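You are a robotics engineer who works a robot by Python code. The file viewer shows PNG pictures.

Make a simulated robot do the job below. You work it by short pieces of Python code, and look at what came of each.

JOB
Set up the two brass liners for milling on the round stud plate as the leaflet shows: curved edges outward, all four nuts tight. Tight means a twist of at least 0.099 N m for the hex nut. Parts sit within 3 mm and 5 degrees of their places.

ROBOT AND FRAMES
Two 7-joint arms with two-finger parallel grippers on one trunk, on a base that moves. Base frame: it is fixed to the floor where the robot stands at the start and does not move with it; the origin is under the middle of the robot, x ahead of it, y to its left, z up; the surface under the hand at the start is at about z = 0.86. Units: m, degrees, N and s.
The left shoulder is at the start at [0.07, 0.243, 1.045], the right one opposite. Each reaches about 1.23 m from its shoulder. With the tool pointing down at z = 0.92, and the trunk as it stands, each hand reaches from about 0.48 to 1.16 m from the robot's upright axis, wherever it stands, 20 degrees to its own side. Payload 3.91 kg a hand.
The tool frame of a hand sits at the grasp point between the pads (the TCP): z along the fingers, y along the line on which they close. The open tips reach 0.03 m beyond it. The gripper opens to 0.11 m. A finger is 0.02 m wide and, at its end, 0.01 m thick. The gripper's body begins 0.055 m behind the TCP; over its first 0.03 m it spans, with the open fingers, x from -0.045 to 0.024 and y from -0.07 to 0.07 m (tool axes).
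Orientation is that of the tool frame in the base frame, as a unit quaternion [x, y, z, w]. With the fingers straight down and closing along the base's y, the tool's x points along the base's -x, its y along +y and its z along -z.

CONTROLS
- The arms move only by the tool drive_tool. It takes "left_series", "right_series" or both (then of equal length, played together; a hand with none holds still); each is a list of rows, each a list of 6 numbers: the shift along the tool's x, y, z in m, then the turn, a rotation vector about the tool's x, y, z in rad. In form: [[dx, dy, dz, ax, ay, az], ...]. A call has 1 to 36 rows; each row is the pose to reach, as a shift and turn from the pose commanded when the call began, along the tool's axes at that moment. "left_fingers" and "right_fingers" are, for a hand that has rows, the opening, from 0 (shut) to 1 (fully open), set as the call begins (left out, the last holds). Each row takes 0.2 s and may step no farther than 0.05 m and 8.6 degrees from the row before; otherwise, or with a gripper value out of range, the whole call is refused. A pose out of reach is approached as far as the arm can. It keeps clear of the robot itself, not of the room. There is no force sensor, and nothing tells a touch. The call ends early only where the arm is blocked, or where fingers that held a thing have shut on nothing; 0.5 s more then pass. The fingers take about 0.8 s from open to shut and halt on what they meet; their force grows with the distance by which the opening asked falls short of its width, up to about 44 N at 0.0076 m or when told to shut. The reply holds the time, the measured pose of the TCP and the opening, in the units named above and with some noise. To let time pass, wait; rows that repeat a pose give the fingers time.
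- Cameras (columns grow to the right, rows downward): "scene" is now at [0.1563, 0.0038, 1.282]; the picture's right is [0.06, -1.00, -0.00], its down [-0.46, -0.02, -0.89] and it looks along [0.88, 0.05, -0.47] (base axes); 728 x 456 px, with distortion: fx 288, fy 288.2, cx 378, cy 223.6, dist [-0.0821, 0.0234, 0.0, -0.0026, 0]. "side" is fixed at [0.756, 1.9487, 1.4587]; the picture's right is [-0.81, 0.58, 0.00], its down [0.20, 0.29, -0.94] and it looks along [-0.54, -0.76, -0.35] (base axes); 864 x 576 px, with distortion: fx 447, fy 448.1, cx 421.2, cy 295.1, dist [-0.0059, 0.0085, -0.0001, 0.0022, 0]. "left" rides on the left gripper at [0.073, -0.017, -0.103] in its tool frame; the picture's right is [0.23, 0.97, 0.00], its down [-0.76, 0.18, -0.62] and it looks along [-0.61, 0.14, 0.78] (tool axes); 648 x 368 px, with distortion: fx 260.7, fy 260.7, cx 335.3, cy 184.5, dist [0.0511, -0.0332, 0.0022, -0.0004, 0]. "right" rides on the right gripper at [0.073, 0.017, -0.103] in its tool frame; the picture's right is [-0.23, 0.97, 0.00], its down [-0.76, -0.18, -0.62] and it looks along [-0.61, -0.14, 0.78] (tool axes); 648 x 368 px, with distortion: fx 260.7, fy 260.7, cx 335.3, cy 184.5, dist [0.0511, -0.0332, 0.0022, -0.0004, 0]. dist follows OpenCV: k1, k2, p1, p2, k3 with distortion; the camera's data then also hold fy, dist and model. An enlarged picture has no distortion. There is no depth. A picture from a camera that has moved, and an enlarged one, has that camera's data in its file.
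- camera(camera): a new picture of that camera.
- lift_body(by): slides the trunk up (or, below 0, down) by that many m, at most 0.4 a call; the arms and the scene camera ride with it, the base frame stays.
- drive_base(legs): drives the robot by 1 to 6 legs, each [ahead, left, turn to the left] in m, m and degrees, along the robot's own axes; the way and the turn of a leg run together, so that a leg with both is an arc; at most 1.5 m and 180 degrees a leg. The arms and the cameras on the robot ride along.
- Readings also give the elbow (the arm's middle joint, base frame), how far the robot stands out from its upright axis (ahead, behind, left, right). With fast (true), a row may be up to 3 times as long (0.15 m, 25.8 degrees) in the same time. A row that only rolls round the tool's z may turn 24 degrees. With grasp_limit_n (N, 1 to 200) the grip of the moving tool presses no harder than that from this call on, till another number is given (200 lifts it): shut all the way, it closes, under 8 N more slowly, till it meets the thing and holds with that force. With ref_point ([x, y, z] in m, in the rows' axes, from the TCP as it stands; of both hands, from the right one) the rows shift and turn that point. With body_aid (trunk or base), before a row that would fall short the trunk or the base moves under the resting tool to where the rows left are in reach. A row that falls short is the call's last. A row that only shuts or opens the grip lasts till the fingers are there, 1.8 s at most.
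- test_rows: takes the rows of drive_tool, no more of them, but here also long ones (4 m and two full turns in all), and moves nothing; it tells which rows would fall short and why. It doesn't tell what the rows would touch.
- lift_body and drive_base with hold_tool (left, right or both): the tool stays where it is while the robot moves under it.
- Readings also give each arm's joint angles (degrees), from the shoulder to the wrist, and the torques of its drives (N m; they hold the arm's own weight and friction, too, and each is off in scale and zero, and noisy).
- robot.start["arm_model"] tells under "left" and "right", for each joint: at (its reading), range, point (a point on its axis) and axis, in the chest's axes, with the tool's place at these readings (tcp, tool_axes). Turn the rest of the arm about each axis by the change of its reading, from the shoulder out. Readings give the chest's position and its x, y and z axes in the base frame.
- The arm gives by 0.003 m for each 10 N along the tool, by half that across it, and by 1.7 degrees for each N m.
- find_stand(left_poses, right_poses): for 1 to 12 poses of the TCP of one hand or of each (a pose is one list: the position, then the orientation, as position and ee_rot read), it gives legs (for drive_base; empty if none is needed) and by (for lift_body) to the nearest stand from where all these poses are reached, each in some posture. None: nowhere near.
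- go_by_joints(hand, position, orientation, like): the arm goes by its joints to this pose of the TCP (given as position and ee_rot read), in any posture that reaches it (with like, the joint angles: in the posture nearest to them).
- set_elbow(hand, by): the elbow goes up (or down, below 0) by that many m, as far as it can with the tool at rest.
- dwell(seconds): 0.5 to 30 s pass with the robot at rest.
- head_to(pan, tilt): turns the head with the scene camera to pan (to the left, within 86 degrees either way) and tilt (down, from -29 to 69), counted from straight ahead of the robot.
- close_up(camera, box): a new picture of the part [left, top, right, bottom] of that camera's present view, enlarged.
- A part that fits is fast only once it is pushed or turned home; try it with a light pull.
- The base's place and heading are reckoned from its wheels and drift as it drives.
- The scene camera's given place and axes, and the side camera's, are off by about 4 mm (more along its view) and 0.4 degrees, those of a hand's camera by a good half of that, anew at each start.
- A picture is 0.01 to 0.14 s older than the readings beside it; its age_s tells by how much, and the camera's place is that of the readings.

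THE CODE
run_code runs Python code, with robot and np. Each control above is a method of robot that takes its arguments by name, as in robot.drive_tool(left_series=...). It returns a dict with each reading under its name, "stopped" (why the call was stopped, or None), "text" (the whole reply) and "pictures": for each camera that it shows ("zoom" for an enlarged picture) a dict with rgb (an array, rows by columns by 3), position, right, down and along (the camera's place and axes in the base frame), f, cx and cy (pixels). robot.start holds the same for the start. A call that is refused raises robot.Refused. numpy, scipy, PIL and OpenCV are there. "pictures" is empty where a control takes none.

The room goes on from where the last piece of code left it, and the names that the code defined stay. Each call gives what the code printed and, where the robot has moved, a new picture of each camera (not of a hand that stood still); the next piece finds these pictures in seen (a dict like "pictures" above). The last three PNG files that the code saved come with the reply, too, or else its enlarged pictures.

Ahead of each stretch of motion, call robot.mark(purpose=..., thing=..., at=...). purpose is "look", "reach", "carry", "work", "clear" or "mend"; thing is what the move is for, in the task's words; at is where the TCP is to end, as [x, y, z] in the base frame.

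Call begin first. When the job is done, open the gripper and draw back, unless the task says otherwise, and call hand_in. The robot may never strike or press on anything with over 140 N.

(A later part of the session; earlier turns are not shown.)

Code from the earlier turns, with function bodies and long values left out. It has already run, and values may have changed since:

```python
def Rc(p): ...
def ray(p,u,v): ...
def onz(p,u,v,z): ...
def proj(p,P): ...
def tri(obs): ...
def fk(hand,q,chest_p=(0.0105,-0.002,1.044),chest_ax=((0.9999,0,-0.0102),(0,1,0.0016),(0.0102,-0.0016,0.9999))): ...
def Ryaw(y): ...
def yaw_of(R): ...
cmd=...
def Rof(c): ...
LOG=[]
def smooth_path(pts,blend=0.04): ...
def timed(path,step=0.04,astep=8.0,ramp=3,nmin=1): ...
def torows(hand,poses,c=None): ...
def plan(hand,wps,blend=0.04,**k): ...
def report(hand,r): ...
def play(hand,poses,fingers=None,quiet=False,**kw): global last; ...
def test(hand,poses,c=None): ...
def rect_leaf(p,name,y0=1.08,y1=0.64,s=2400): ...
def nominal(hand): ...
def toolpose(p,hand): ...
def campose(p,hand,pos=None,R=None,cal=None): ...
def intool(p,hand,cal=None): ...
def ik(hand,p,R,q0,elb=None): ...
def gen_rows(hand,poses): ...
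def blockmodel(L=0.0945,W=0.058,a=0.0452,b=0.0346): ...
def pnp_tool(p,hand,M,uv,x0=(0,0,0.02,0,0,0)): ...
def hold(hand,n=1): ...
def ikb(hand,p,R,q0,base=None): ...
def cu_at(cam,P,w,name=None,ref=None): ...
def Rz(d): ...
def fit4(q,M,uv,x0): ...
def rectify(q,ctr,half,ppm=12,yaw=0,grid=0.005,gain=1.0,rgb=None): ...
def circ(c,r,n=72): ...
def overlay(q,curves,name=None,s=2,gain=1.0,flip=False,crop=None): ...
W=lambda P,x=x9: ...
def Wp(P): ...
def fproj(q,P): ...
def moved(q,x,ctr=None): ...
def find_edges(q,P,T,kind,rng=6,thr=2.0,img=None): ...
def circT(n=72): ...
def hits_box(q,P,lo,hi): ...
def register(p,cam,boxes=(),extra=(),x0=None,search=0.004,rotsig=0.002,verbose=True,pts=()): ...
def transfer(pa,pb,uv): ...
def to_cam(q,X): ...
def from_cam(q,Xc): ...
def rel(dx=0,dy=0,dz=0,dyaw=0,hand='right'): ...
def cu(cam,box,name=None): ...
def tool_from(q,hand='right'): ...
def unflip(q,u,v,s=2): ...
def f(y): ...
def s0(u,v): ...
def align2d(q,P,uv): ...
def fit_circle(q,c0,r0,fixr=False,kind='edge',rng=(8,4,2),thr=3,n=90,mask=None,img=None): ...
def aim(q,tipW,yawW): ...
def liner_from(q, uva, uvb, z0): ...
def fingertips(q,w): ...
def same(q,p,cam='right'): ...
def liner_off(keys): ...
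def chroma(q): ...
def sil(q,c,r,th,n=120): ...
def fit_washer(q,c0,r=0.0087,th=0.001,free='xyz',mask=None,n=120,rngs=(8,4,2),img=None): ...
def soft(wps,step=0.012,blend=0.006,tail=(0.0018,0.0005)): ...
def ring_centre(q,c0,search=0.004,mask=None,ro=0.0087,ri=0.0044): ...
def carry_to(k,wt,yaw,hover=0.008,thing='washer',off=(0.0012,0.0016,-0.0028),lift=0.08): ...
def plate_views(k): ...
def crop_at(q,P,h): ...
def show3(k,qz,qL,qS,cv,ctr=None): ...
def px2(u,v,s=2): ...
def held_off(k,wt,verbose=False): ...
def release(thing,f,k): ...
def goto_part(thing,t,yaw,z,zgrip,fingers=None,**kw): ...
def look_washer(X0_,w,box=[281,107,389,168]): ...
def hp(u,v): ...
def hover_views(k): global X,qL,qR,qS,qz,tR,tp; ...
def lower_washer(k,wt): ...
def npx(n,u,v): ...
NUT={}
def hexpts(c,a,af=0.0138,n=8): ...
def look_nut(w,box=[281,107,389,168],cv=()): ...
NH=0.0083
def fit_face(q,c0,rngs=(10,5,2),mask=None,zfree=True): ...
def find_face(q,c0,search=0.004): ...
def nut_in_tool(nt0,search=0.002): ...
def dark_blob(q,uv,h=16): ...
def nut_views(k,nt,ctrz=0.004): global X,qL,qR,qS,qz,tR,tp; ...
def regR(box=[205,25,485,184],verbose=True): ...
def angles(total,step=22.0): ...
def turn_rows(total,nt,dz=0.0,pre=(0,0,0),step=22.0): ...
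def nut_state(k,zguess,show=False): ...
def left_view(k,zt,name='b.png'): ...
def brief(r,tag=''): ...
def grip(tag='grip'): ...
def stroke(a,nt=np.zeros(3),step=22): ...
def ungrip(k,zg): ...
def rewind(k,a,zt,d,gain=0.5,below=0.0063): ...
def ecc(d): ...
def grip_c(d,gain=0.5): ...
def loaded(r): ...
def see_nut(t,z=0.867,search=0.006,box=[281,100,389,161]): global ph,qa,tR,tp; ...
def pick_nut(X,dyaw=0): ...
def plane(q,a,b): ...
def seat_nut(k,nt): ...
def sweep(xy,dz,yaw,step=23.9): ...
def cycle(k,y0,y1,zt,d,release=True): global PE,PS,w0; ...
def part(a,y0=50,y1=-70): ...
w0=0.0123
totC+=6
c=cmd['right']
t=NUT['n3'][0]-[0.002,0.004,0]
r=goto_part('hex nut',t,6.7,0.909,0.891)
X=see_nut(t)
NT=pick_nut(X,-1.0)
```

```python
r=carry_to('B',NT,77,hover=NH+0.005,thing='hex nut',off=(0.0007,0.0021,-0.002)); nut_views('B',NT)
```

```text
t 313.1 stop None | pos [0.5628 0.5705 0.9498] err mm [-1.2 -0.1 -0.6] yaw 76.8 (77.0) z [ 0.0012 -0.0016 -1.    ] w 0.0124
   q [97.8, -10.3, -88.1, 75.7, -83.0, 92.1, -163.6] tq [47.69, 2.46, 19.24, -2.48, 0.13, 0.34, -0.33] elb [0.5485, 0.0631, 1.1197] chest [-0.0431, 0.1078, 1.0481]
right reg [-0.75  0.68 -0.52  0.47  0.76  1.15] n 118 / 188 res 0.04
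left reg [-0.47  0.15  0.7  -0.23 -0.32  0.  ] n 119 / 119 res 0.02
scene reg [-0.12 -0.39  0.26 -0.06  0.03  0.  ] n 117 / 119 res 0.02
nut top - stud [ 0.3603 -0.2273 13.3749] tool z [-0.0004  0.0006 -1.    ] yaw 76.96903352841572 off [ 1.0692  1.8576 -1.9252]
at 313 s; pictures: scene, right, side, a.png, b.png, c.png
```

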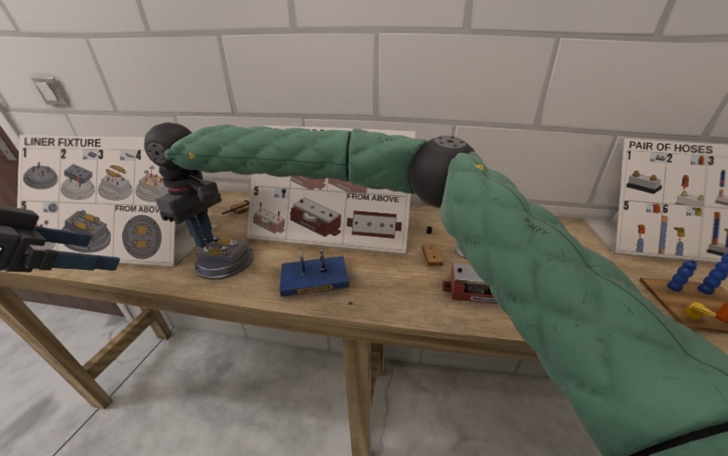

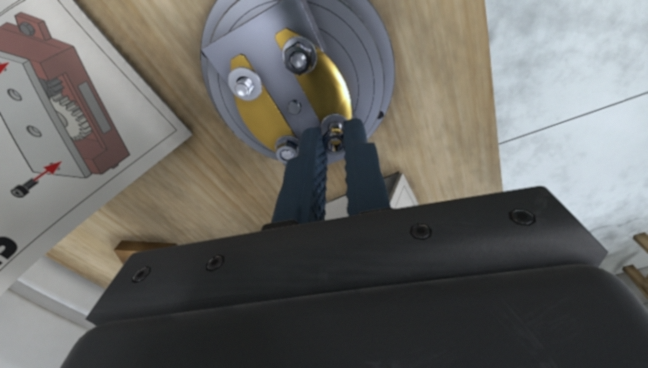

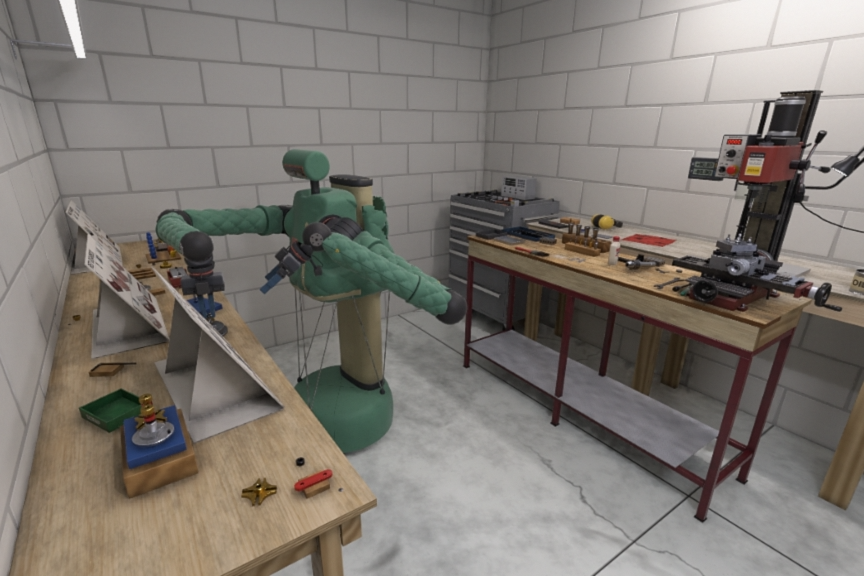

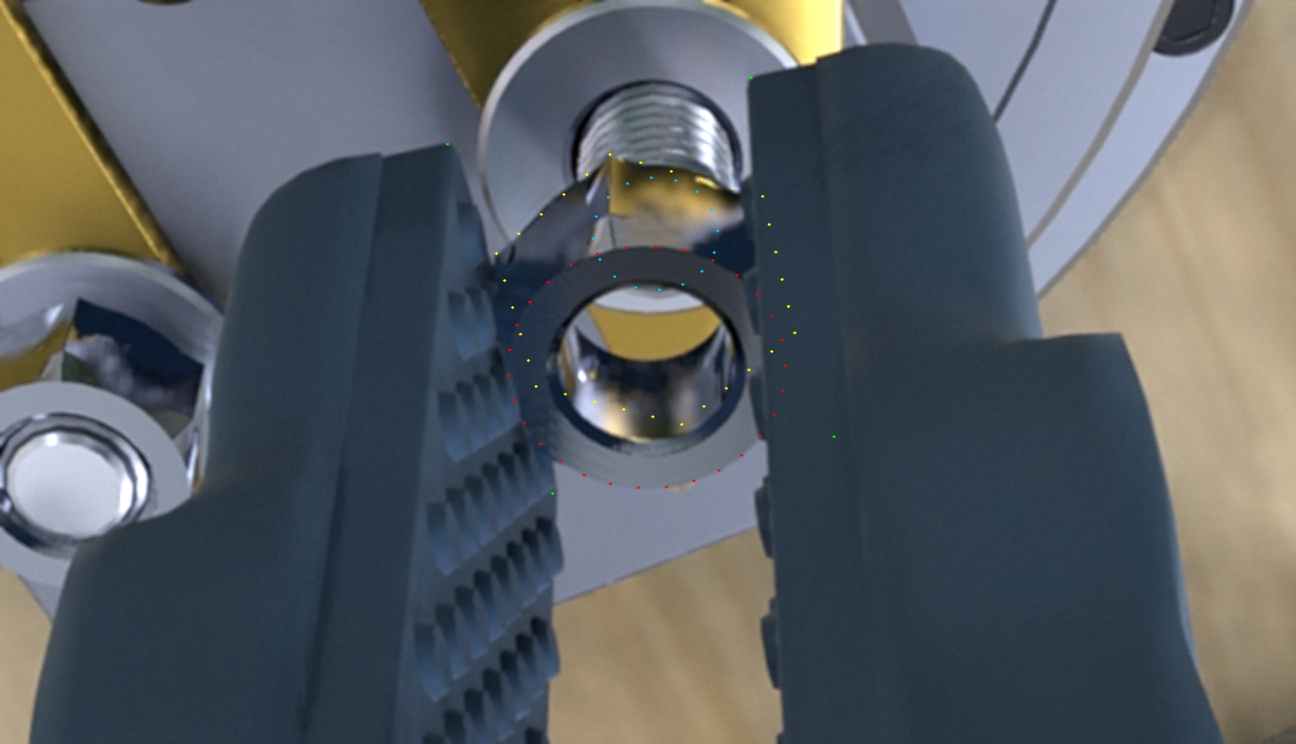

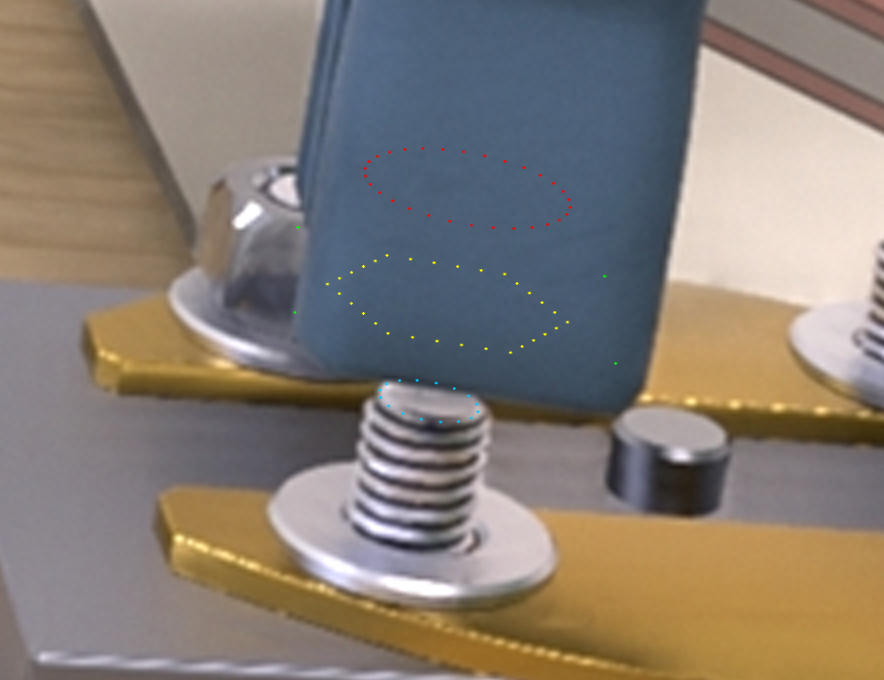

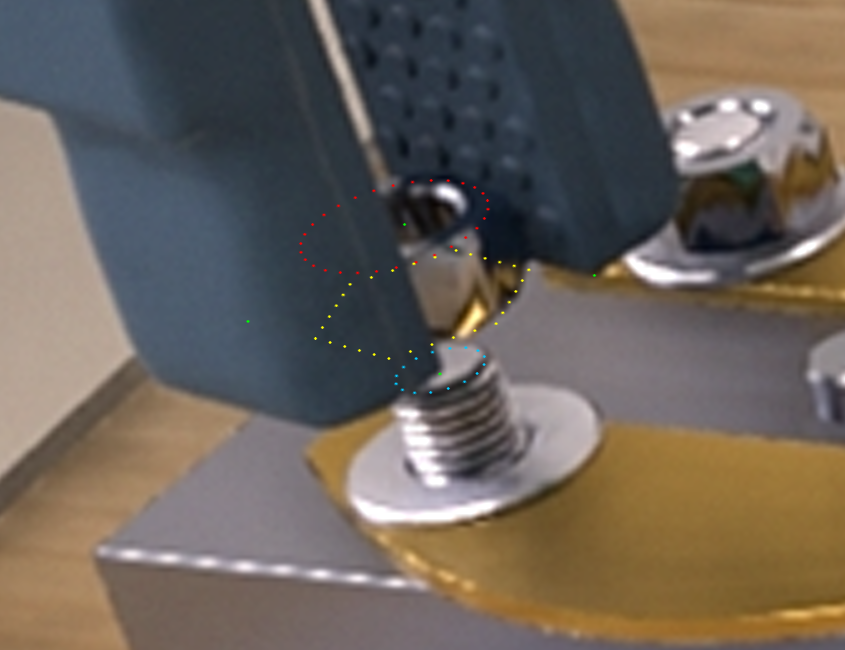

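```python
d,n2=seat_nut('B',NT); print(d,n2,cmd['right'])
```

```text
held - stud mm [ 0.36 -0.23 13.39] tool z [-0.0004  0.0007 -1.    ] yaw 77.0 off [ 1.07  1.85 -1.91]
seat t 314.6 yaw 77 lag -0.2 w 0.0124 tq [46.51, 1.56, 17.97, -1.64, 0.32, 0.31, -0.35] j7 -163.6 
nut in tool [-0.4  -0.07 23.45] (0.37, 86)
held - stud mm [0.27 0.54 5.69] tool z [-0.0002  0.0006 -1.    ] yaw 77.0 off [ 1.43  1.99 -1.02]
[0.0003 0.0005 0.0057] [-0.0004 -0.0001  0.0235] {'p': array([0.5636, 0.5712, 0.9418]), 'yaw': 77.0, 'T': array([[1., 0., 0.],
       [0., 1., 0.],
       [0., 0., 1.]])}
at 315 s; pictures: scene, right, side, a.png
```

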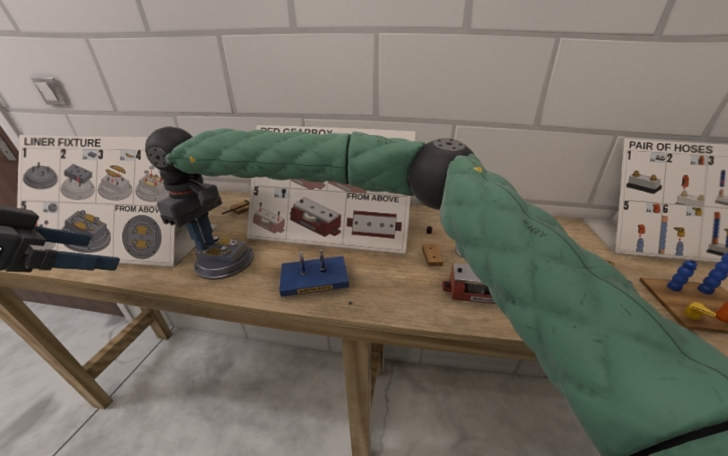

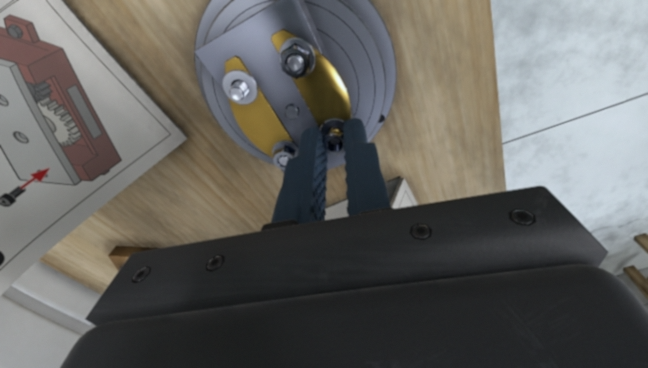

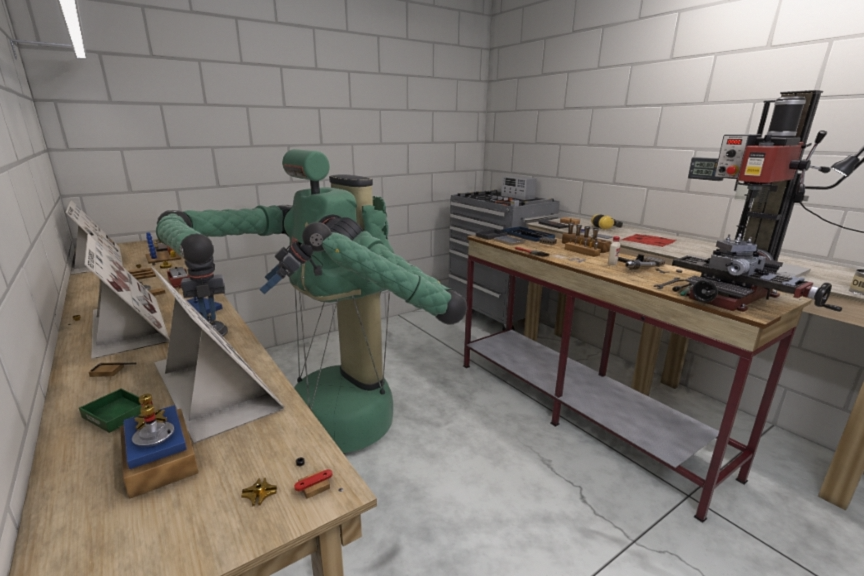

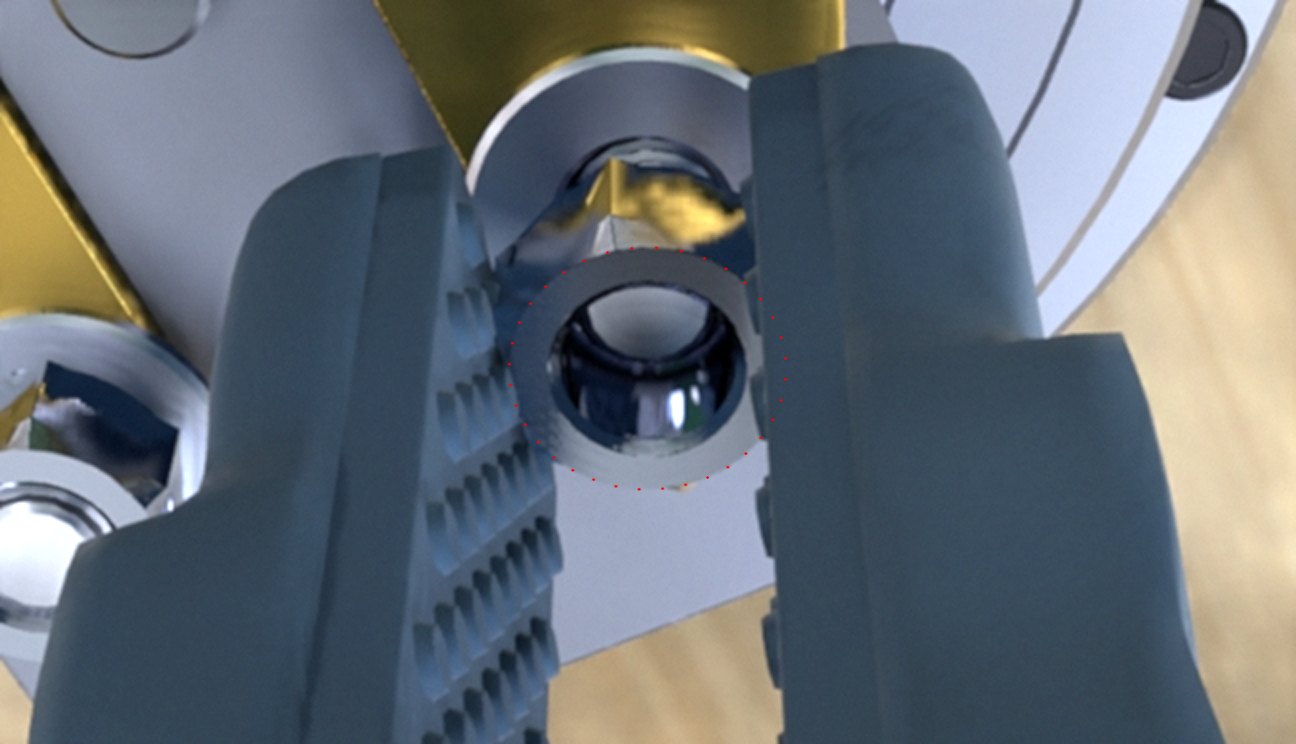

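```python
robot.mark(purpose='work',thing='hex nut',at=[0.5638,0.5712,0.9375])
r=stroke(160,NT,step=20); totB=160
z,d=nut_state('B',0.006,'a.png')
q1=cu('scene',[100,110,280,280],'b.png')
q2=cu('side',[130,220,270,350],'c.png')
```

```text
turn 160 t 317.0 yaw -83 lag 0.1 w 0.0124 tq [44.79, 3.34, 15.95, -2.05, 0.64, 0.36, -0.37] j7 -4.9 
  nut top 6.12 lateral [ 0.21 -0.02] fit (0.65, 75) | tool axis-stud [ 0.13 -0.18] tips z -1.39 yaw -82.5
at 317 s; pictures: scene, right, side, a.png, b.png, c.png
```

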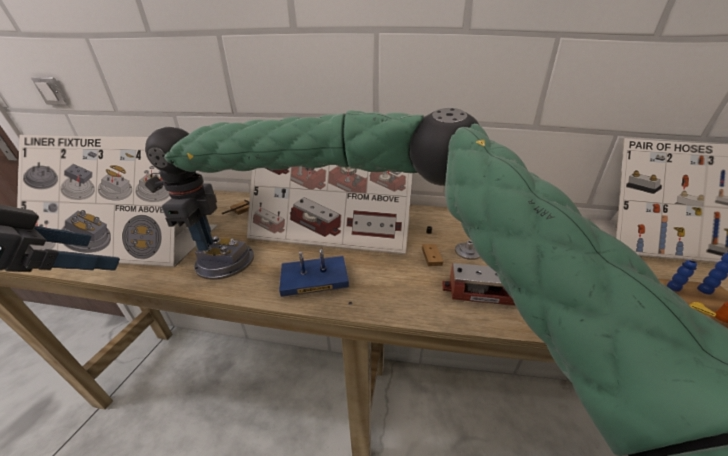

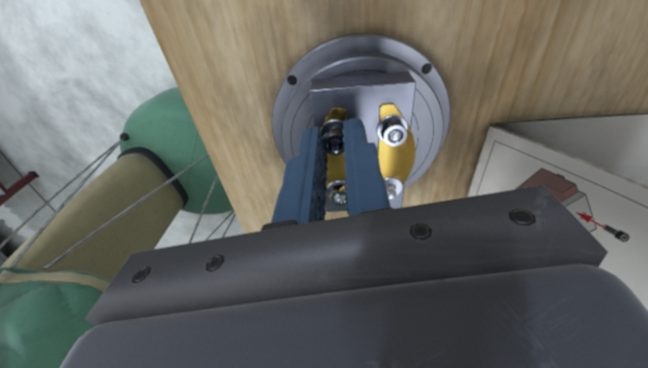

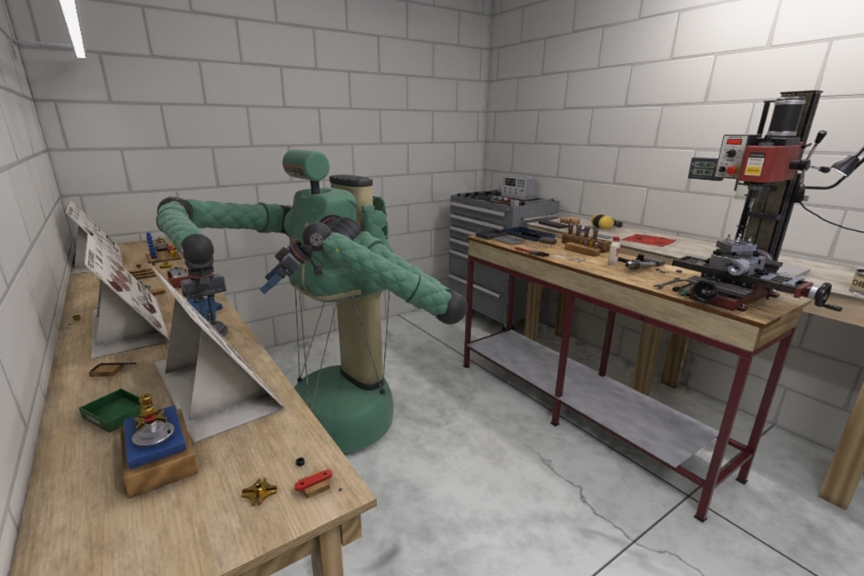

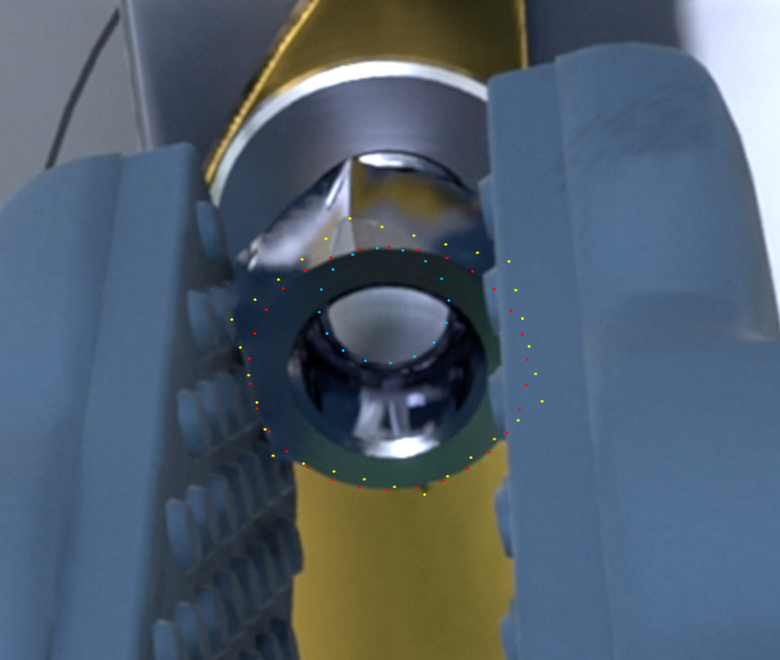

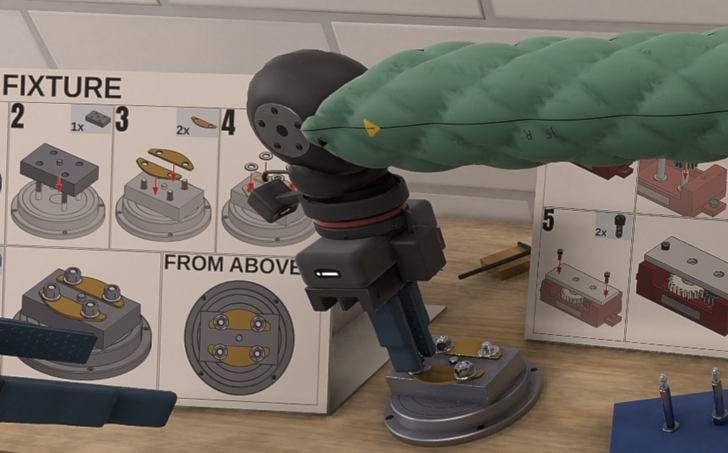

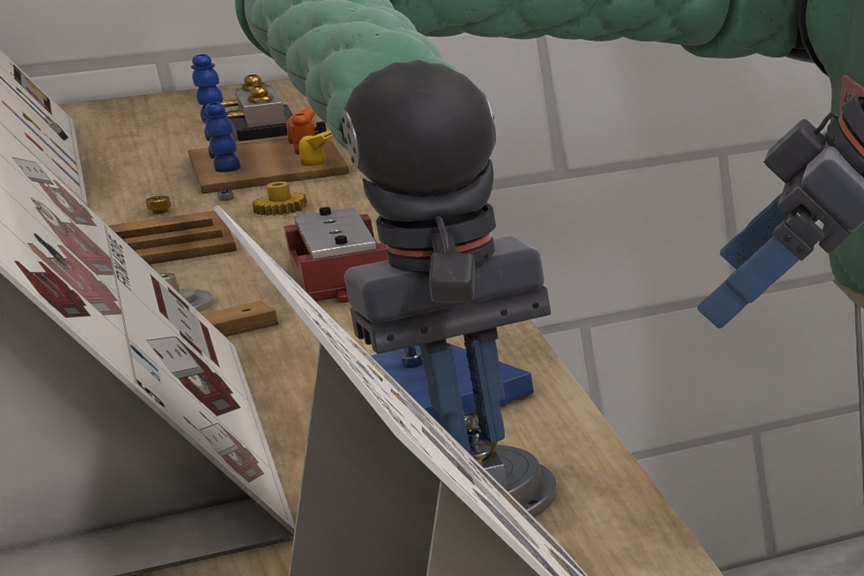

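```python
r=stroke(45,NT,step=20); totB+=45
q1=cu('scene',[100,110,280,280],'b.png')
q2=cu('side',[130,220,270,350],'c.png')
```

```text
turn 45 t 318.2 yaw -128 lag -0.2 w 0.0124 tq [44.57, 4.64, 15.28, -4.56, 0.22, 0.44, -0.37] j7 39.5
at 318 s; pictures: scene, right, side, b.png, c.png
```

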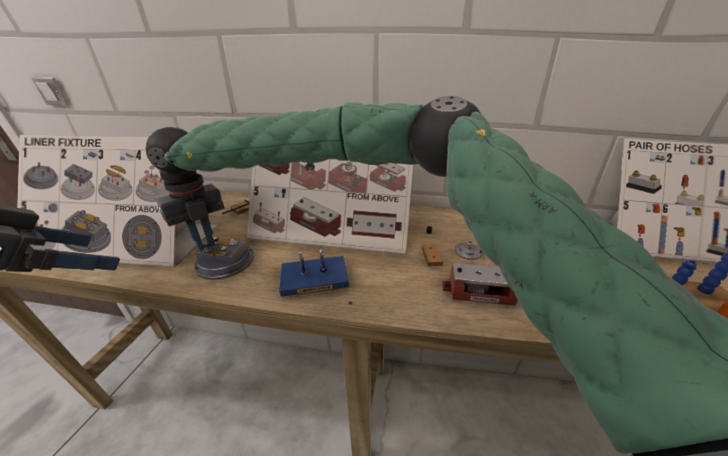

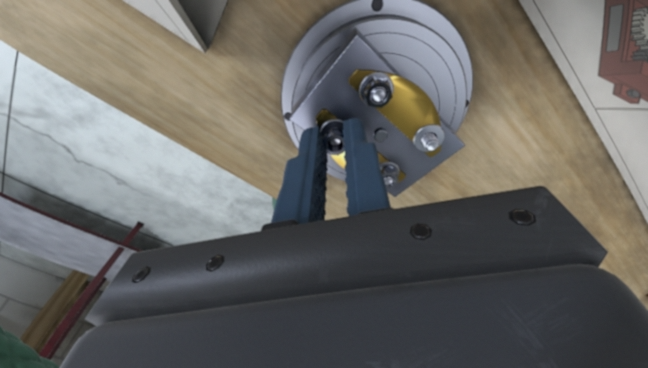

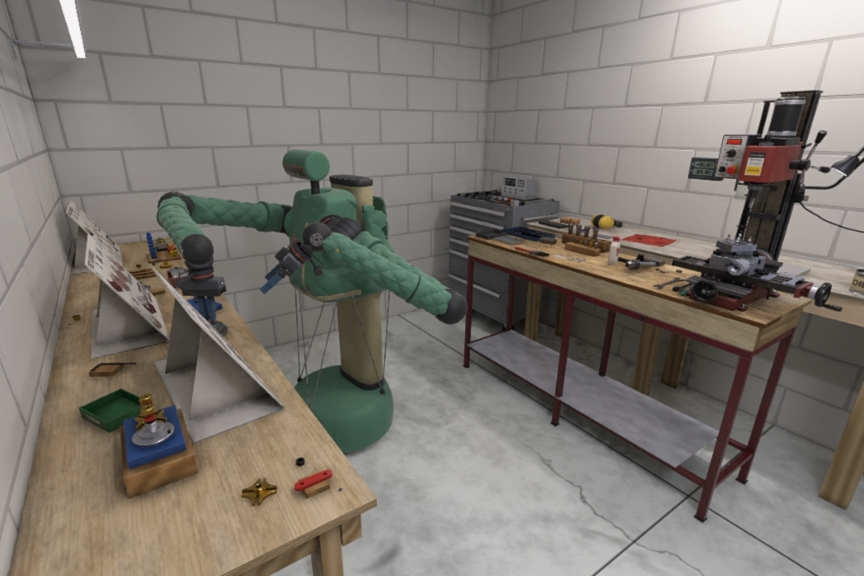

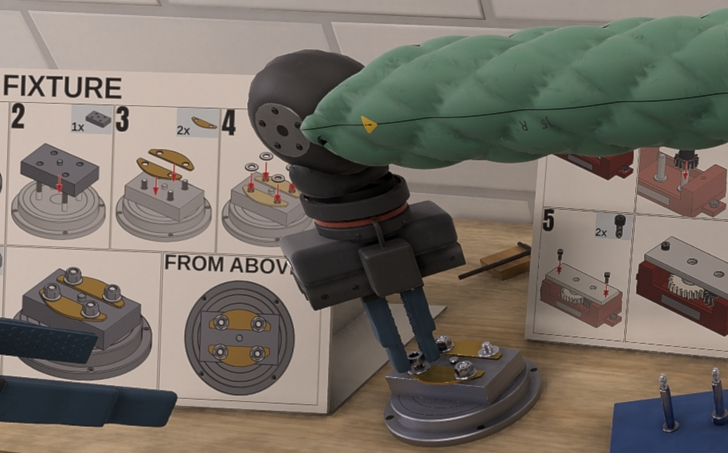

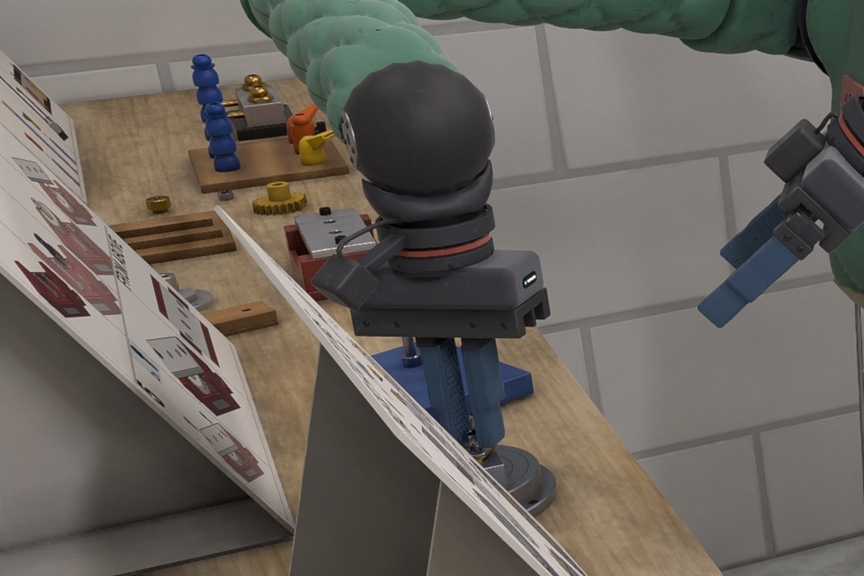

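```python
r=stroke(95,NT,step=20); totB+=95
z,d=nut_state('B',0.0056,'c.png')
assert z<0.006
z1,d=ungrip('B',0.0056); print(cmd['right']['p'])
q1=cu('scene',[100,110,280,280],'b.png')
```

```text
turn 95 t 319.9 yaw -223 lag -0.2 w 0.0124 tq [43.27, 8.61, 14.15, -6.84, 0.08, 0.3, -0.43] j7 131.7 
  nut top 5.59 lateral [0.03 0.02] fit (0.62, 90) | tool axis-stud [-0.03  0.19] tips z -2.06 yaw 137.7
  nut top 5.74 lateral [-0. -0.] fit (0.5, 111) | tool axis-stud [ 0.28 -0.37] tips z -3.69 yaw 137.1
[0.5638 0.5712 0.9407]
at 321 s; pictures: scene, right, side, c.png, a.png, b.png
```

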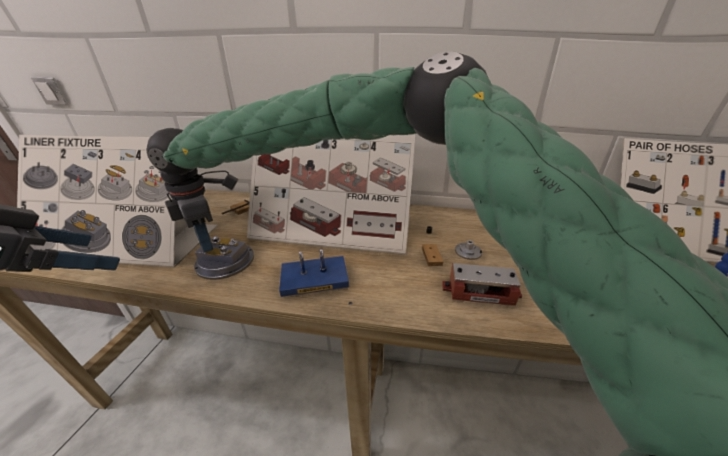

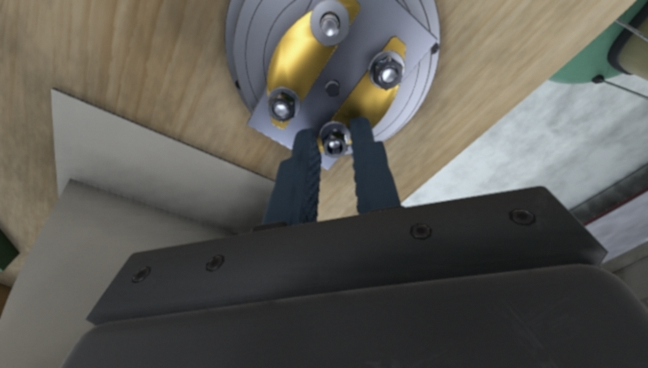

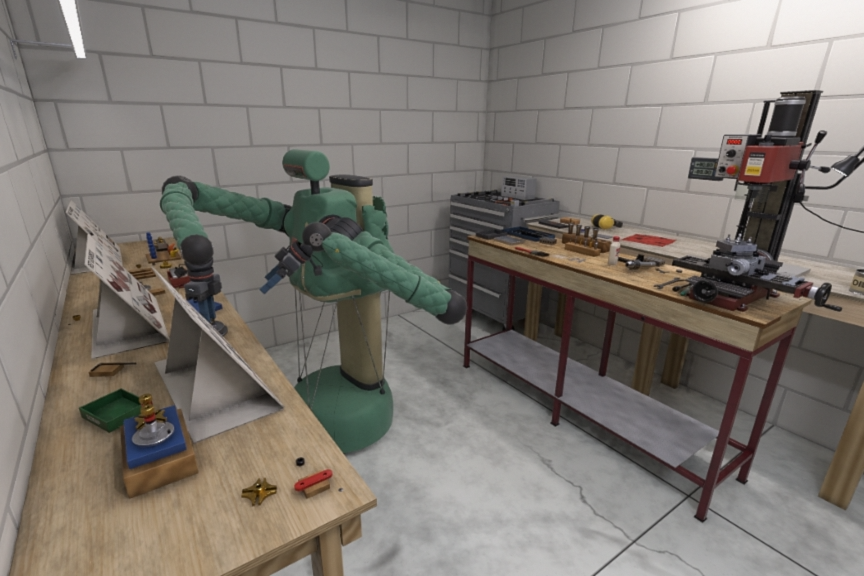

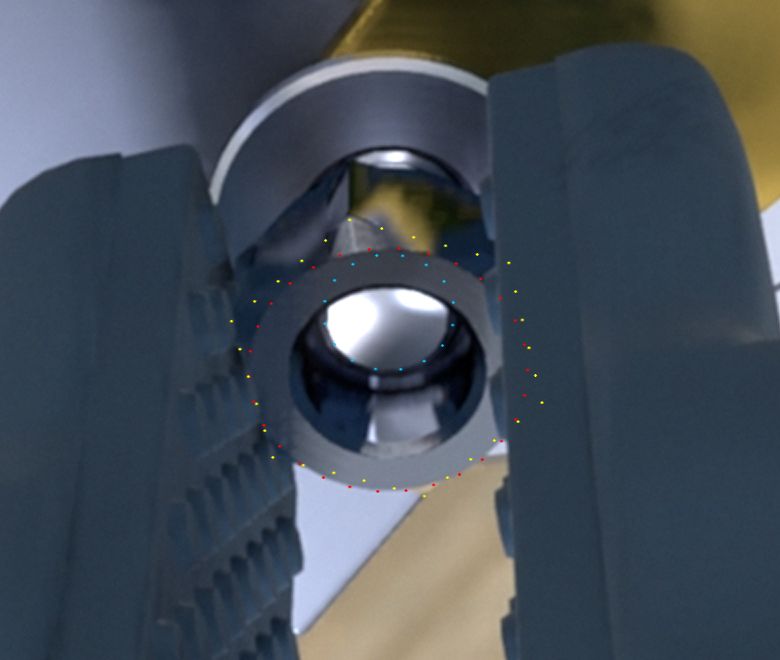

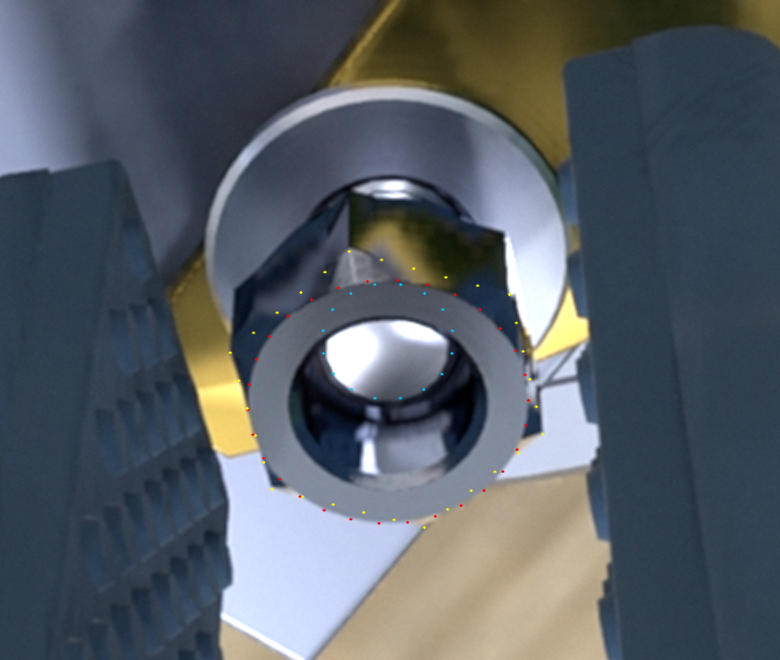

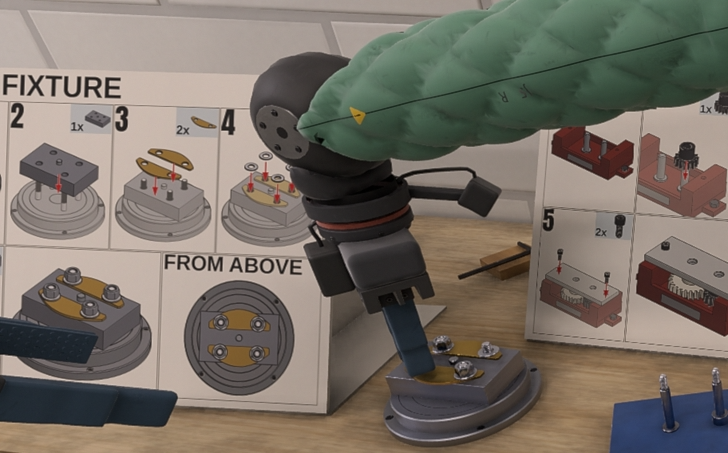

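```python
PS=np.array([0.5637,0.5709]); PE=np.array([0.5636,0.5714])
def back(k,y0,zt,d):
    global w0
    want=max(zt-0.0063,-0.0055); e=want-(d[2]-0.004); dz=e*(0.85 if abs(e)>0.0015 else 0.5)
    r=play('right',sweep(PS,dz,y0),quiet=True); assert not r['stopped']
    z2,d2=nut_state(k,zt,'c.png'); assert np.hypot(*d2[:2])<0.0025
    r,_=grip_c(d2 if np.hypot(*d2[:2])>0.001 else d2*0); w0=r['right_width']; return d2
def cycle(k,y0,y1,zt,d):
    global PS,PE
    d2=back(k,y0,zt,d)
    r=play('right',sweep(PE,-0.00125*(y0-y1)/360,y1,step=22.5),quiet=True); brief(r,'turn')
    if loaded(r): return r,None,None
    z1,d=ungrip(k,zt-0.00125*(y0-y1)/360)
    PS=PS-0.4*d2[:2]; PE=PE-0.4*d[:2]
    return r,z1,d
z1=0.0056
for i in range(2):
    r,z1,d=cycle('B',77,-223,z1,d); totB+=300
    assert z1 is not None
print(totB,cmd['right']['p'],PS,PE)
```

```text
nut top 5.80 lateral [-0.03  0.02] fit (0.53, 99) | tool axis-stud [-0.05 -0.44] tips z -0.92 yaw 76.6
grip t 324.8 yaw 77 lag 0.2 w 0.0122 tq [46.63, 1.71, 17.73, -2.38, 0.08, 0.3, -0.33] j7 -163.9 
turn t 328.2 yaw -223 lag -0.4 w 0.0122 tq [45.99, 7.05, 17.36, -6.2, 0.75, 0.28, -0.36] j7 132.2 
  nut top 4.66 lateral [0.05 0.03] fit (0.54, 115) | tool axis-stud [-1.01  0.02] tips z -1.21 yaw 137.0
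  nut top 4.59 lateral [ 0.03 -0.01] fit (0.57, 96) | tool axis-stud [-0.45 -0.57] tips z -2.15 yaw 77.3
grip t 333.4 yaw 77 lag -0.1 w 0.0122 tq [49.27, 2.05, 18.86, -1.93, 0.12, 0.31, -0.33] j7 -163.5 
turn t 336.8 yaw -223 lag -0.1 w 0.0122 tq [46.37, 7.18, 18.08, -5.98, 0.64, -0.09, -0.32] j7 132.3 
  nut top 3.56 lateral [-0.04 -0.03] fit (0.53, 113) | tool axis-stud [-0.58  0.15] tips z -2.77 yaw 137.0
900 [0.564  0.5714 0.941 ] [0.5639 0.5713] [0.5642 0.5713]
at 338 s; pictures: scene, side, c.png, a.png
```

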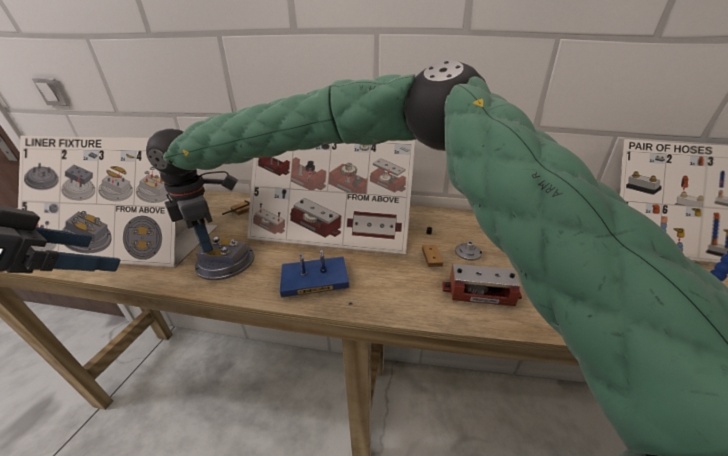

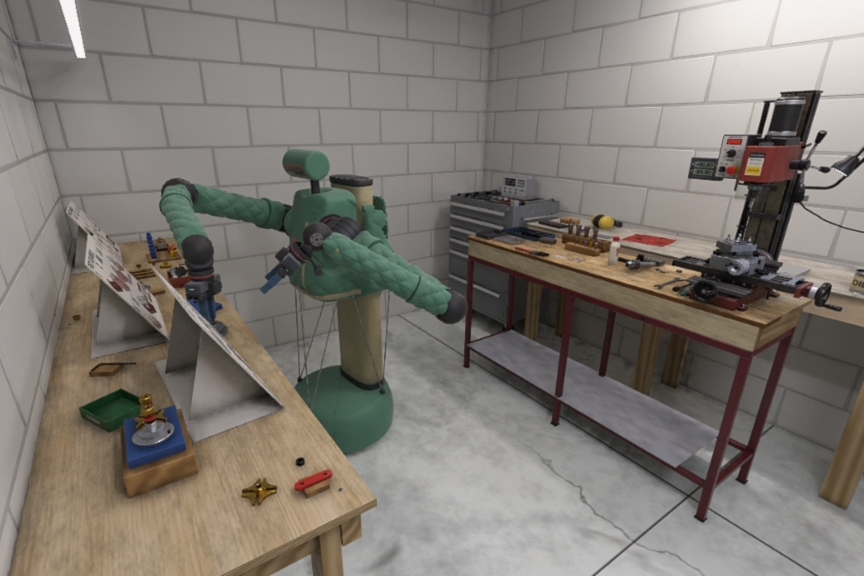

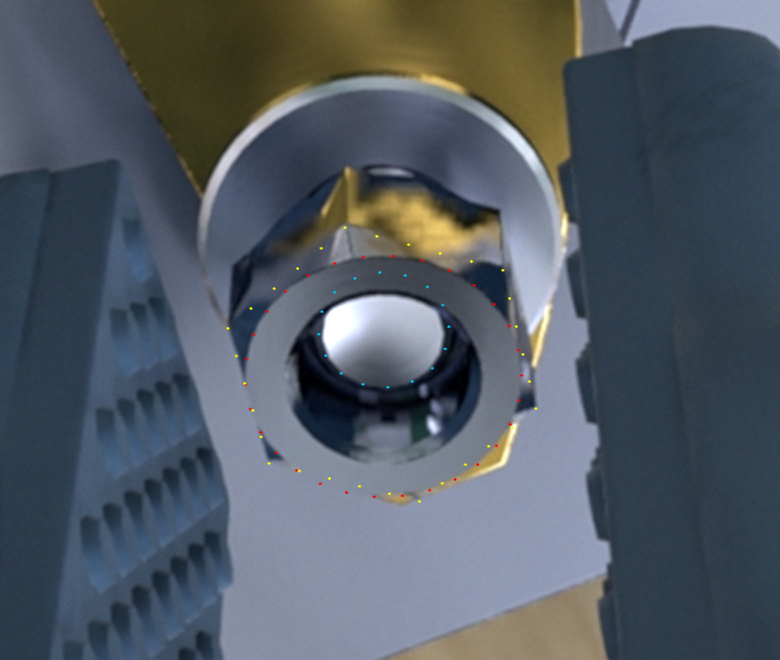

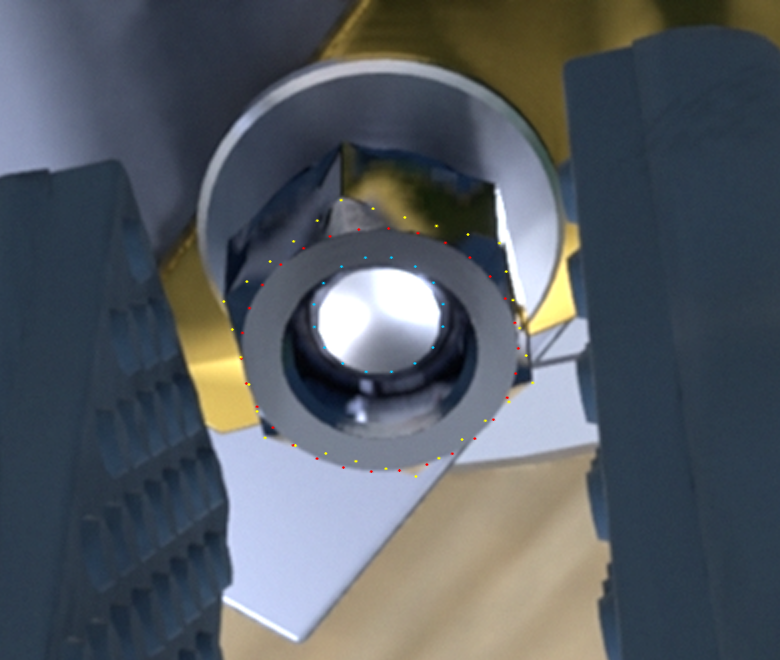

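```python
for i in range(2):
    r,z1,d=cycle('B',77,-223,z1,d); totB+=300
    assert z1 is not None
print(totB,cmd['right']['p'],PS,PE, robot.start['arm_model']['right'] if 0 else '')
d2=back('B',77,z1,d)
a0=float(np.clip((z1-0.0004)/0.00125*360-35,200,285))
for a in [a0,15,15,10]:
    if cmd['right']['yaw']-a<-240: break
    r=part(a,77,-223); totB+=a
    if loaded(r): print('loaded at',totB); break
z,d=nut_state('B',0.0004,'a.png')
```

```text
nut top 3.62 lateral [ 0.01 -0.  ] fit (0.5, 103) | tool axis-stud [-0.1  -0.14] tips z -2.97 yaw 77.0
grip t 341.9 yaw 77 lag 0.2 w 0.0123 tq [48.76, 2.4, 19.46, -2.4, 0.06, 0.24, -0.31] j7 -163.8 
turn t 345.3 yaw -223 lag 0.1 w 0.0123 tq [46.93, 7.26, 17.33, -7.44, 0.16, -0.05, -0.33] j7 132.2 
  nut top 2.53 lateral [0.01 0.01] fit (0.58, 107) | tool axis-stud [0.09 0.25] tips z -3.66 yaw 137.1
  nut top 2.66 lateral [-0.04  0.02] fit (0.58, 102) | tool axis-stud [-0.13 -0.06] tips z -4.28 yaw 77.2
grip t 350.2 yaw 77 lag -0.1 w 0.0121 tq [49.2, 1.5, 19.1, -1.85, 0.05, 0.12, -0.32] j7 -163.5 
turn t 353.7 yaw -223 lag 0.0 w 0.0121 tq [47.23, 8.94, 17.08, -7.21, -0.02, 0.09, -0.28] j7 132.4 
  nut top 1.45 lateral [-0.01 -0.01] fit (0.52, 112) | tool axis-stud [0.   0.26] tips z -4.61 yaw 136.9
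1500 [0.5642 0.5712 0.9388] [0.564  0.5714] [0.5642 0.5711] 
  nut top 1.43 lateral [-0.07  0.04] fit (0.54, 102) | tool axis-stud [ 0.15 -0.08] tips z -4.92 yaw 76.9
grip t 358.5 yaw 77 lag -0.1 w 0.0121 tq [47.06, 1.81, 17.66, -2.34, 0.0, 0.2, -0.24] j7 -163.6 
turn 266 t 361.5 yaw -189 lag 0.1 w 0.0121 tq [47.0, 8.06, 17.63, -6.61, -0.09, 0.49, -0.25] j7 99.9 
turn 15 t 362.3 yaw -204 lag 0.1 w 0.0121 tq [45.33, 7.91, 17.93, -6.92, 0.05, 0.39, -0.33] j7 114.2 
turn 15 t 363.0 yaw -219 lag 0.0 w 0.0121 tq [47.5, 8.43, 16.87, -7.47, 0.01, 0.35, -0.27] j7 128.6 
turn 10 t 363.6 yaw -229 lag 0.3 w 0.0121 tq [46.29, 7.52, 15.69, -7.11, 0.15, 0.12, -0.25] j7 138.0 
  nut top 0.22 lateral [0.11 0.06] fit (0.62, 85) | tool axis-stud [ 0.23 -0.01] tips z -5.95 yaw 132.3
at 364 s; pictures: scene, right, side, c.png, a.png
```

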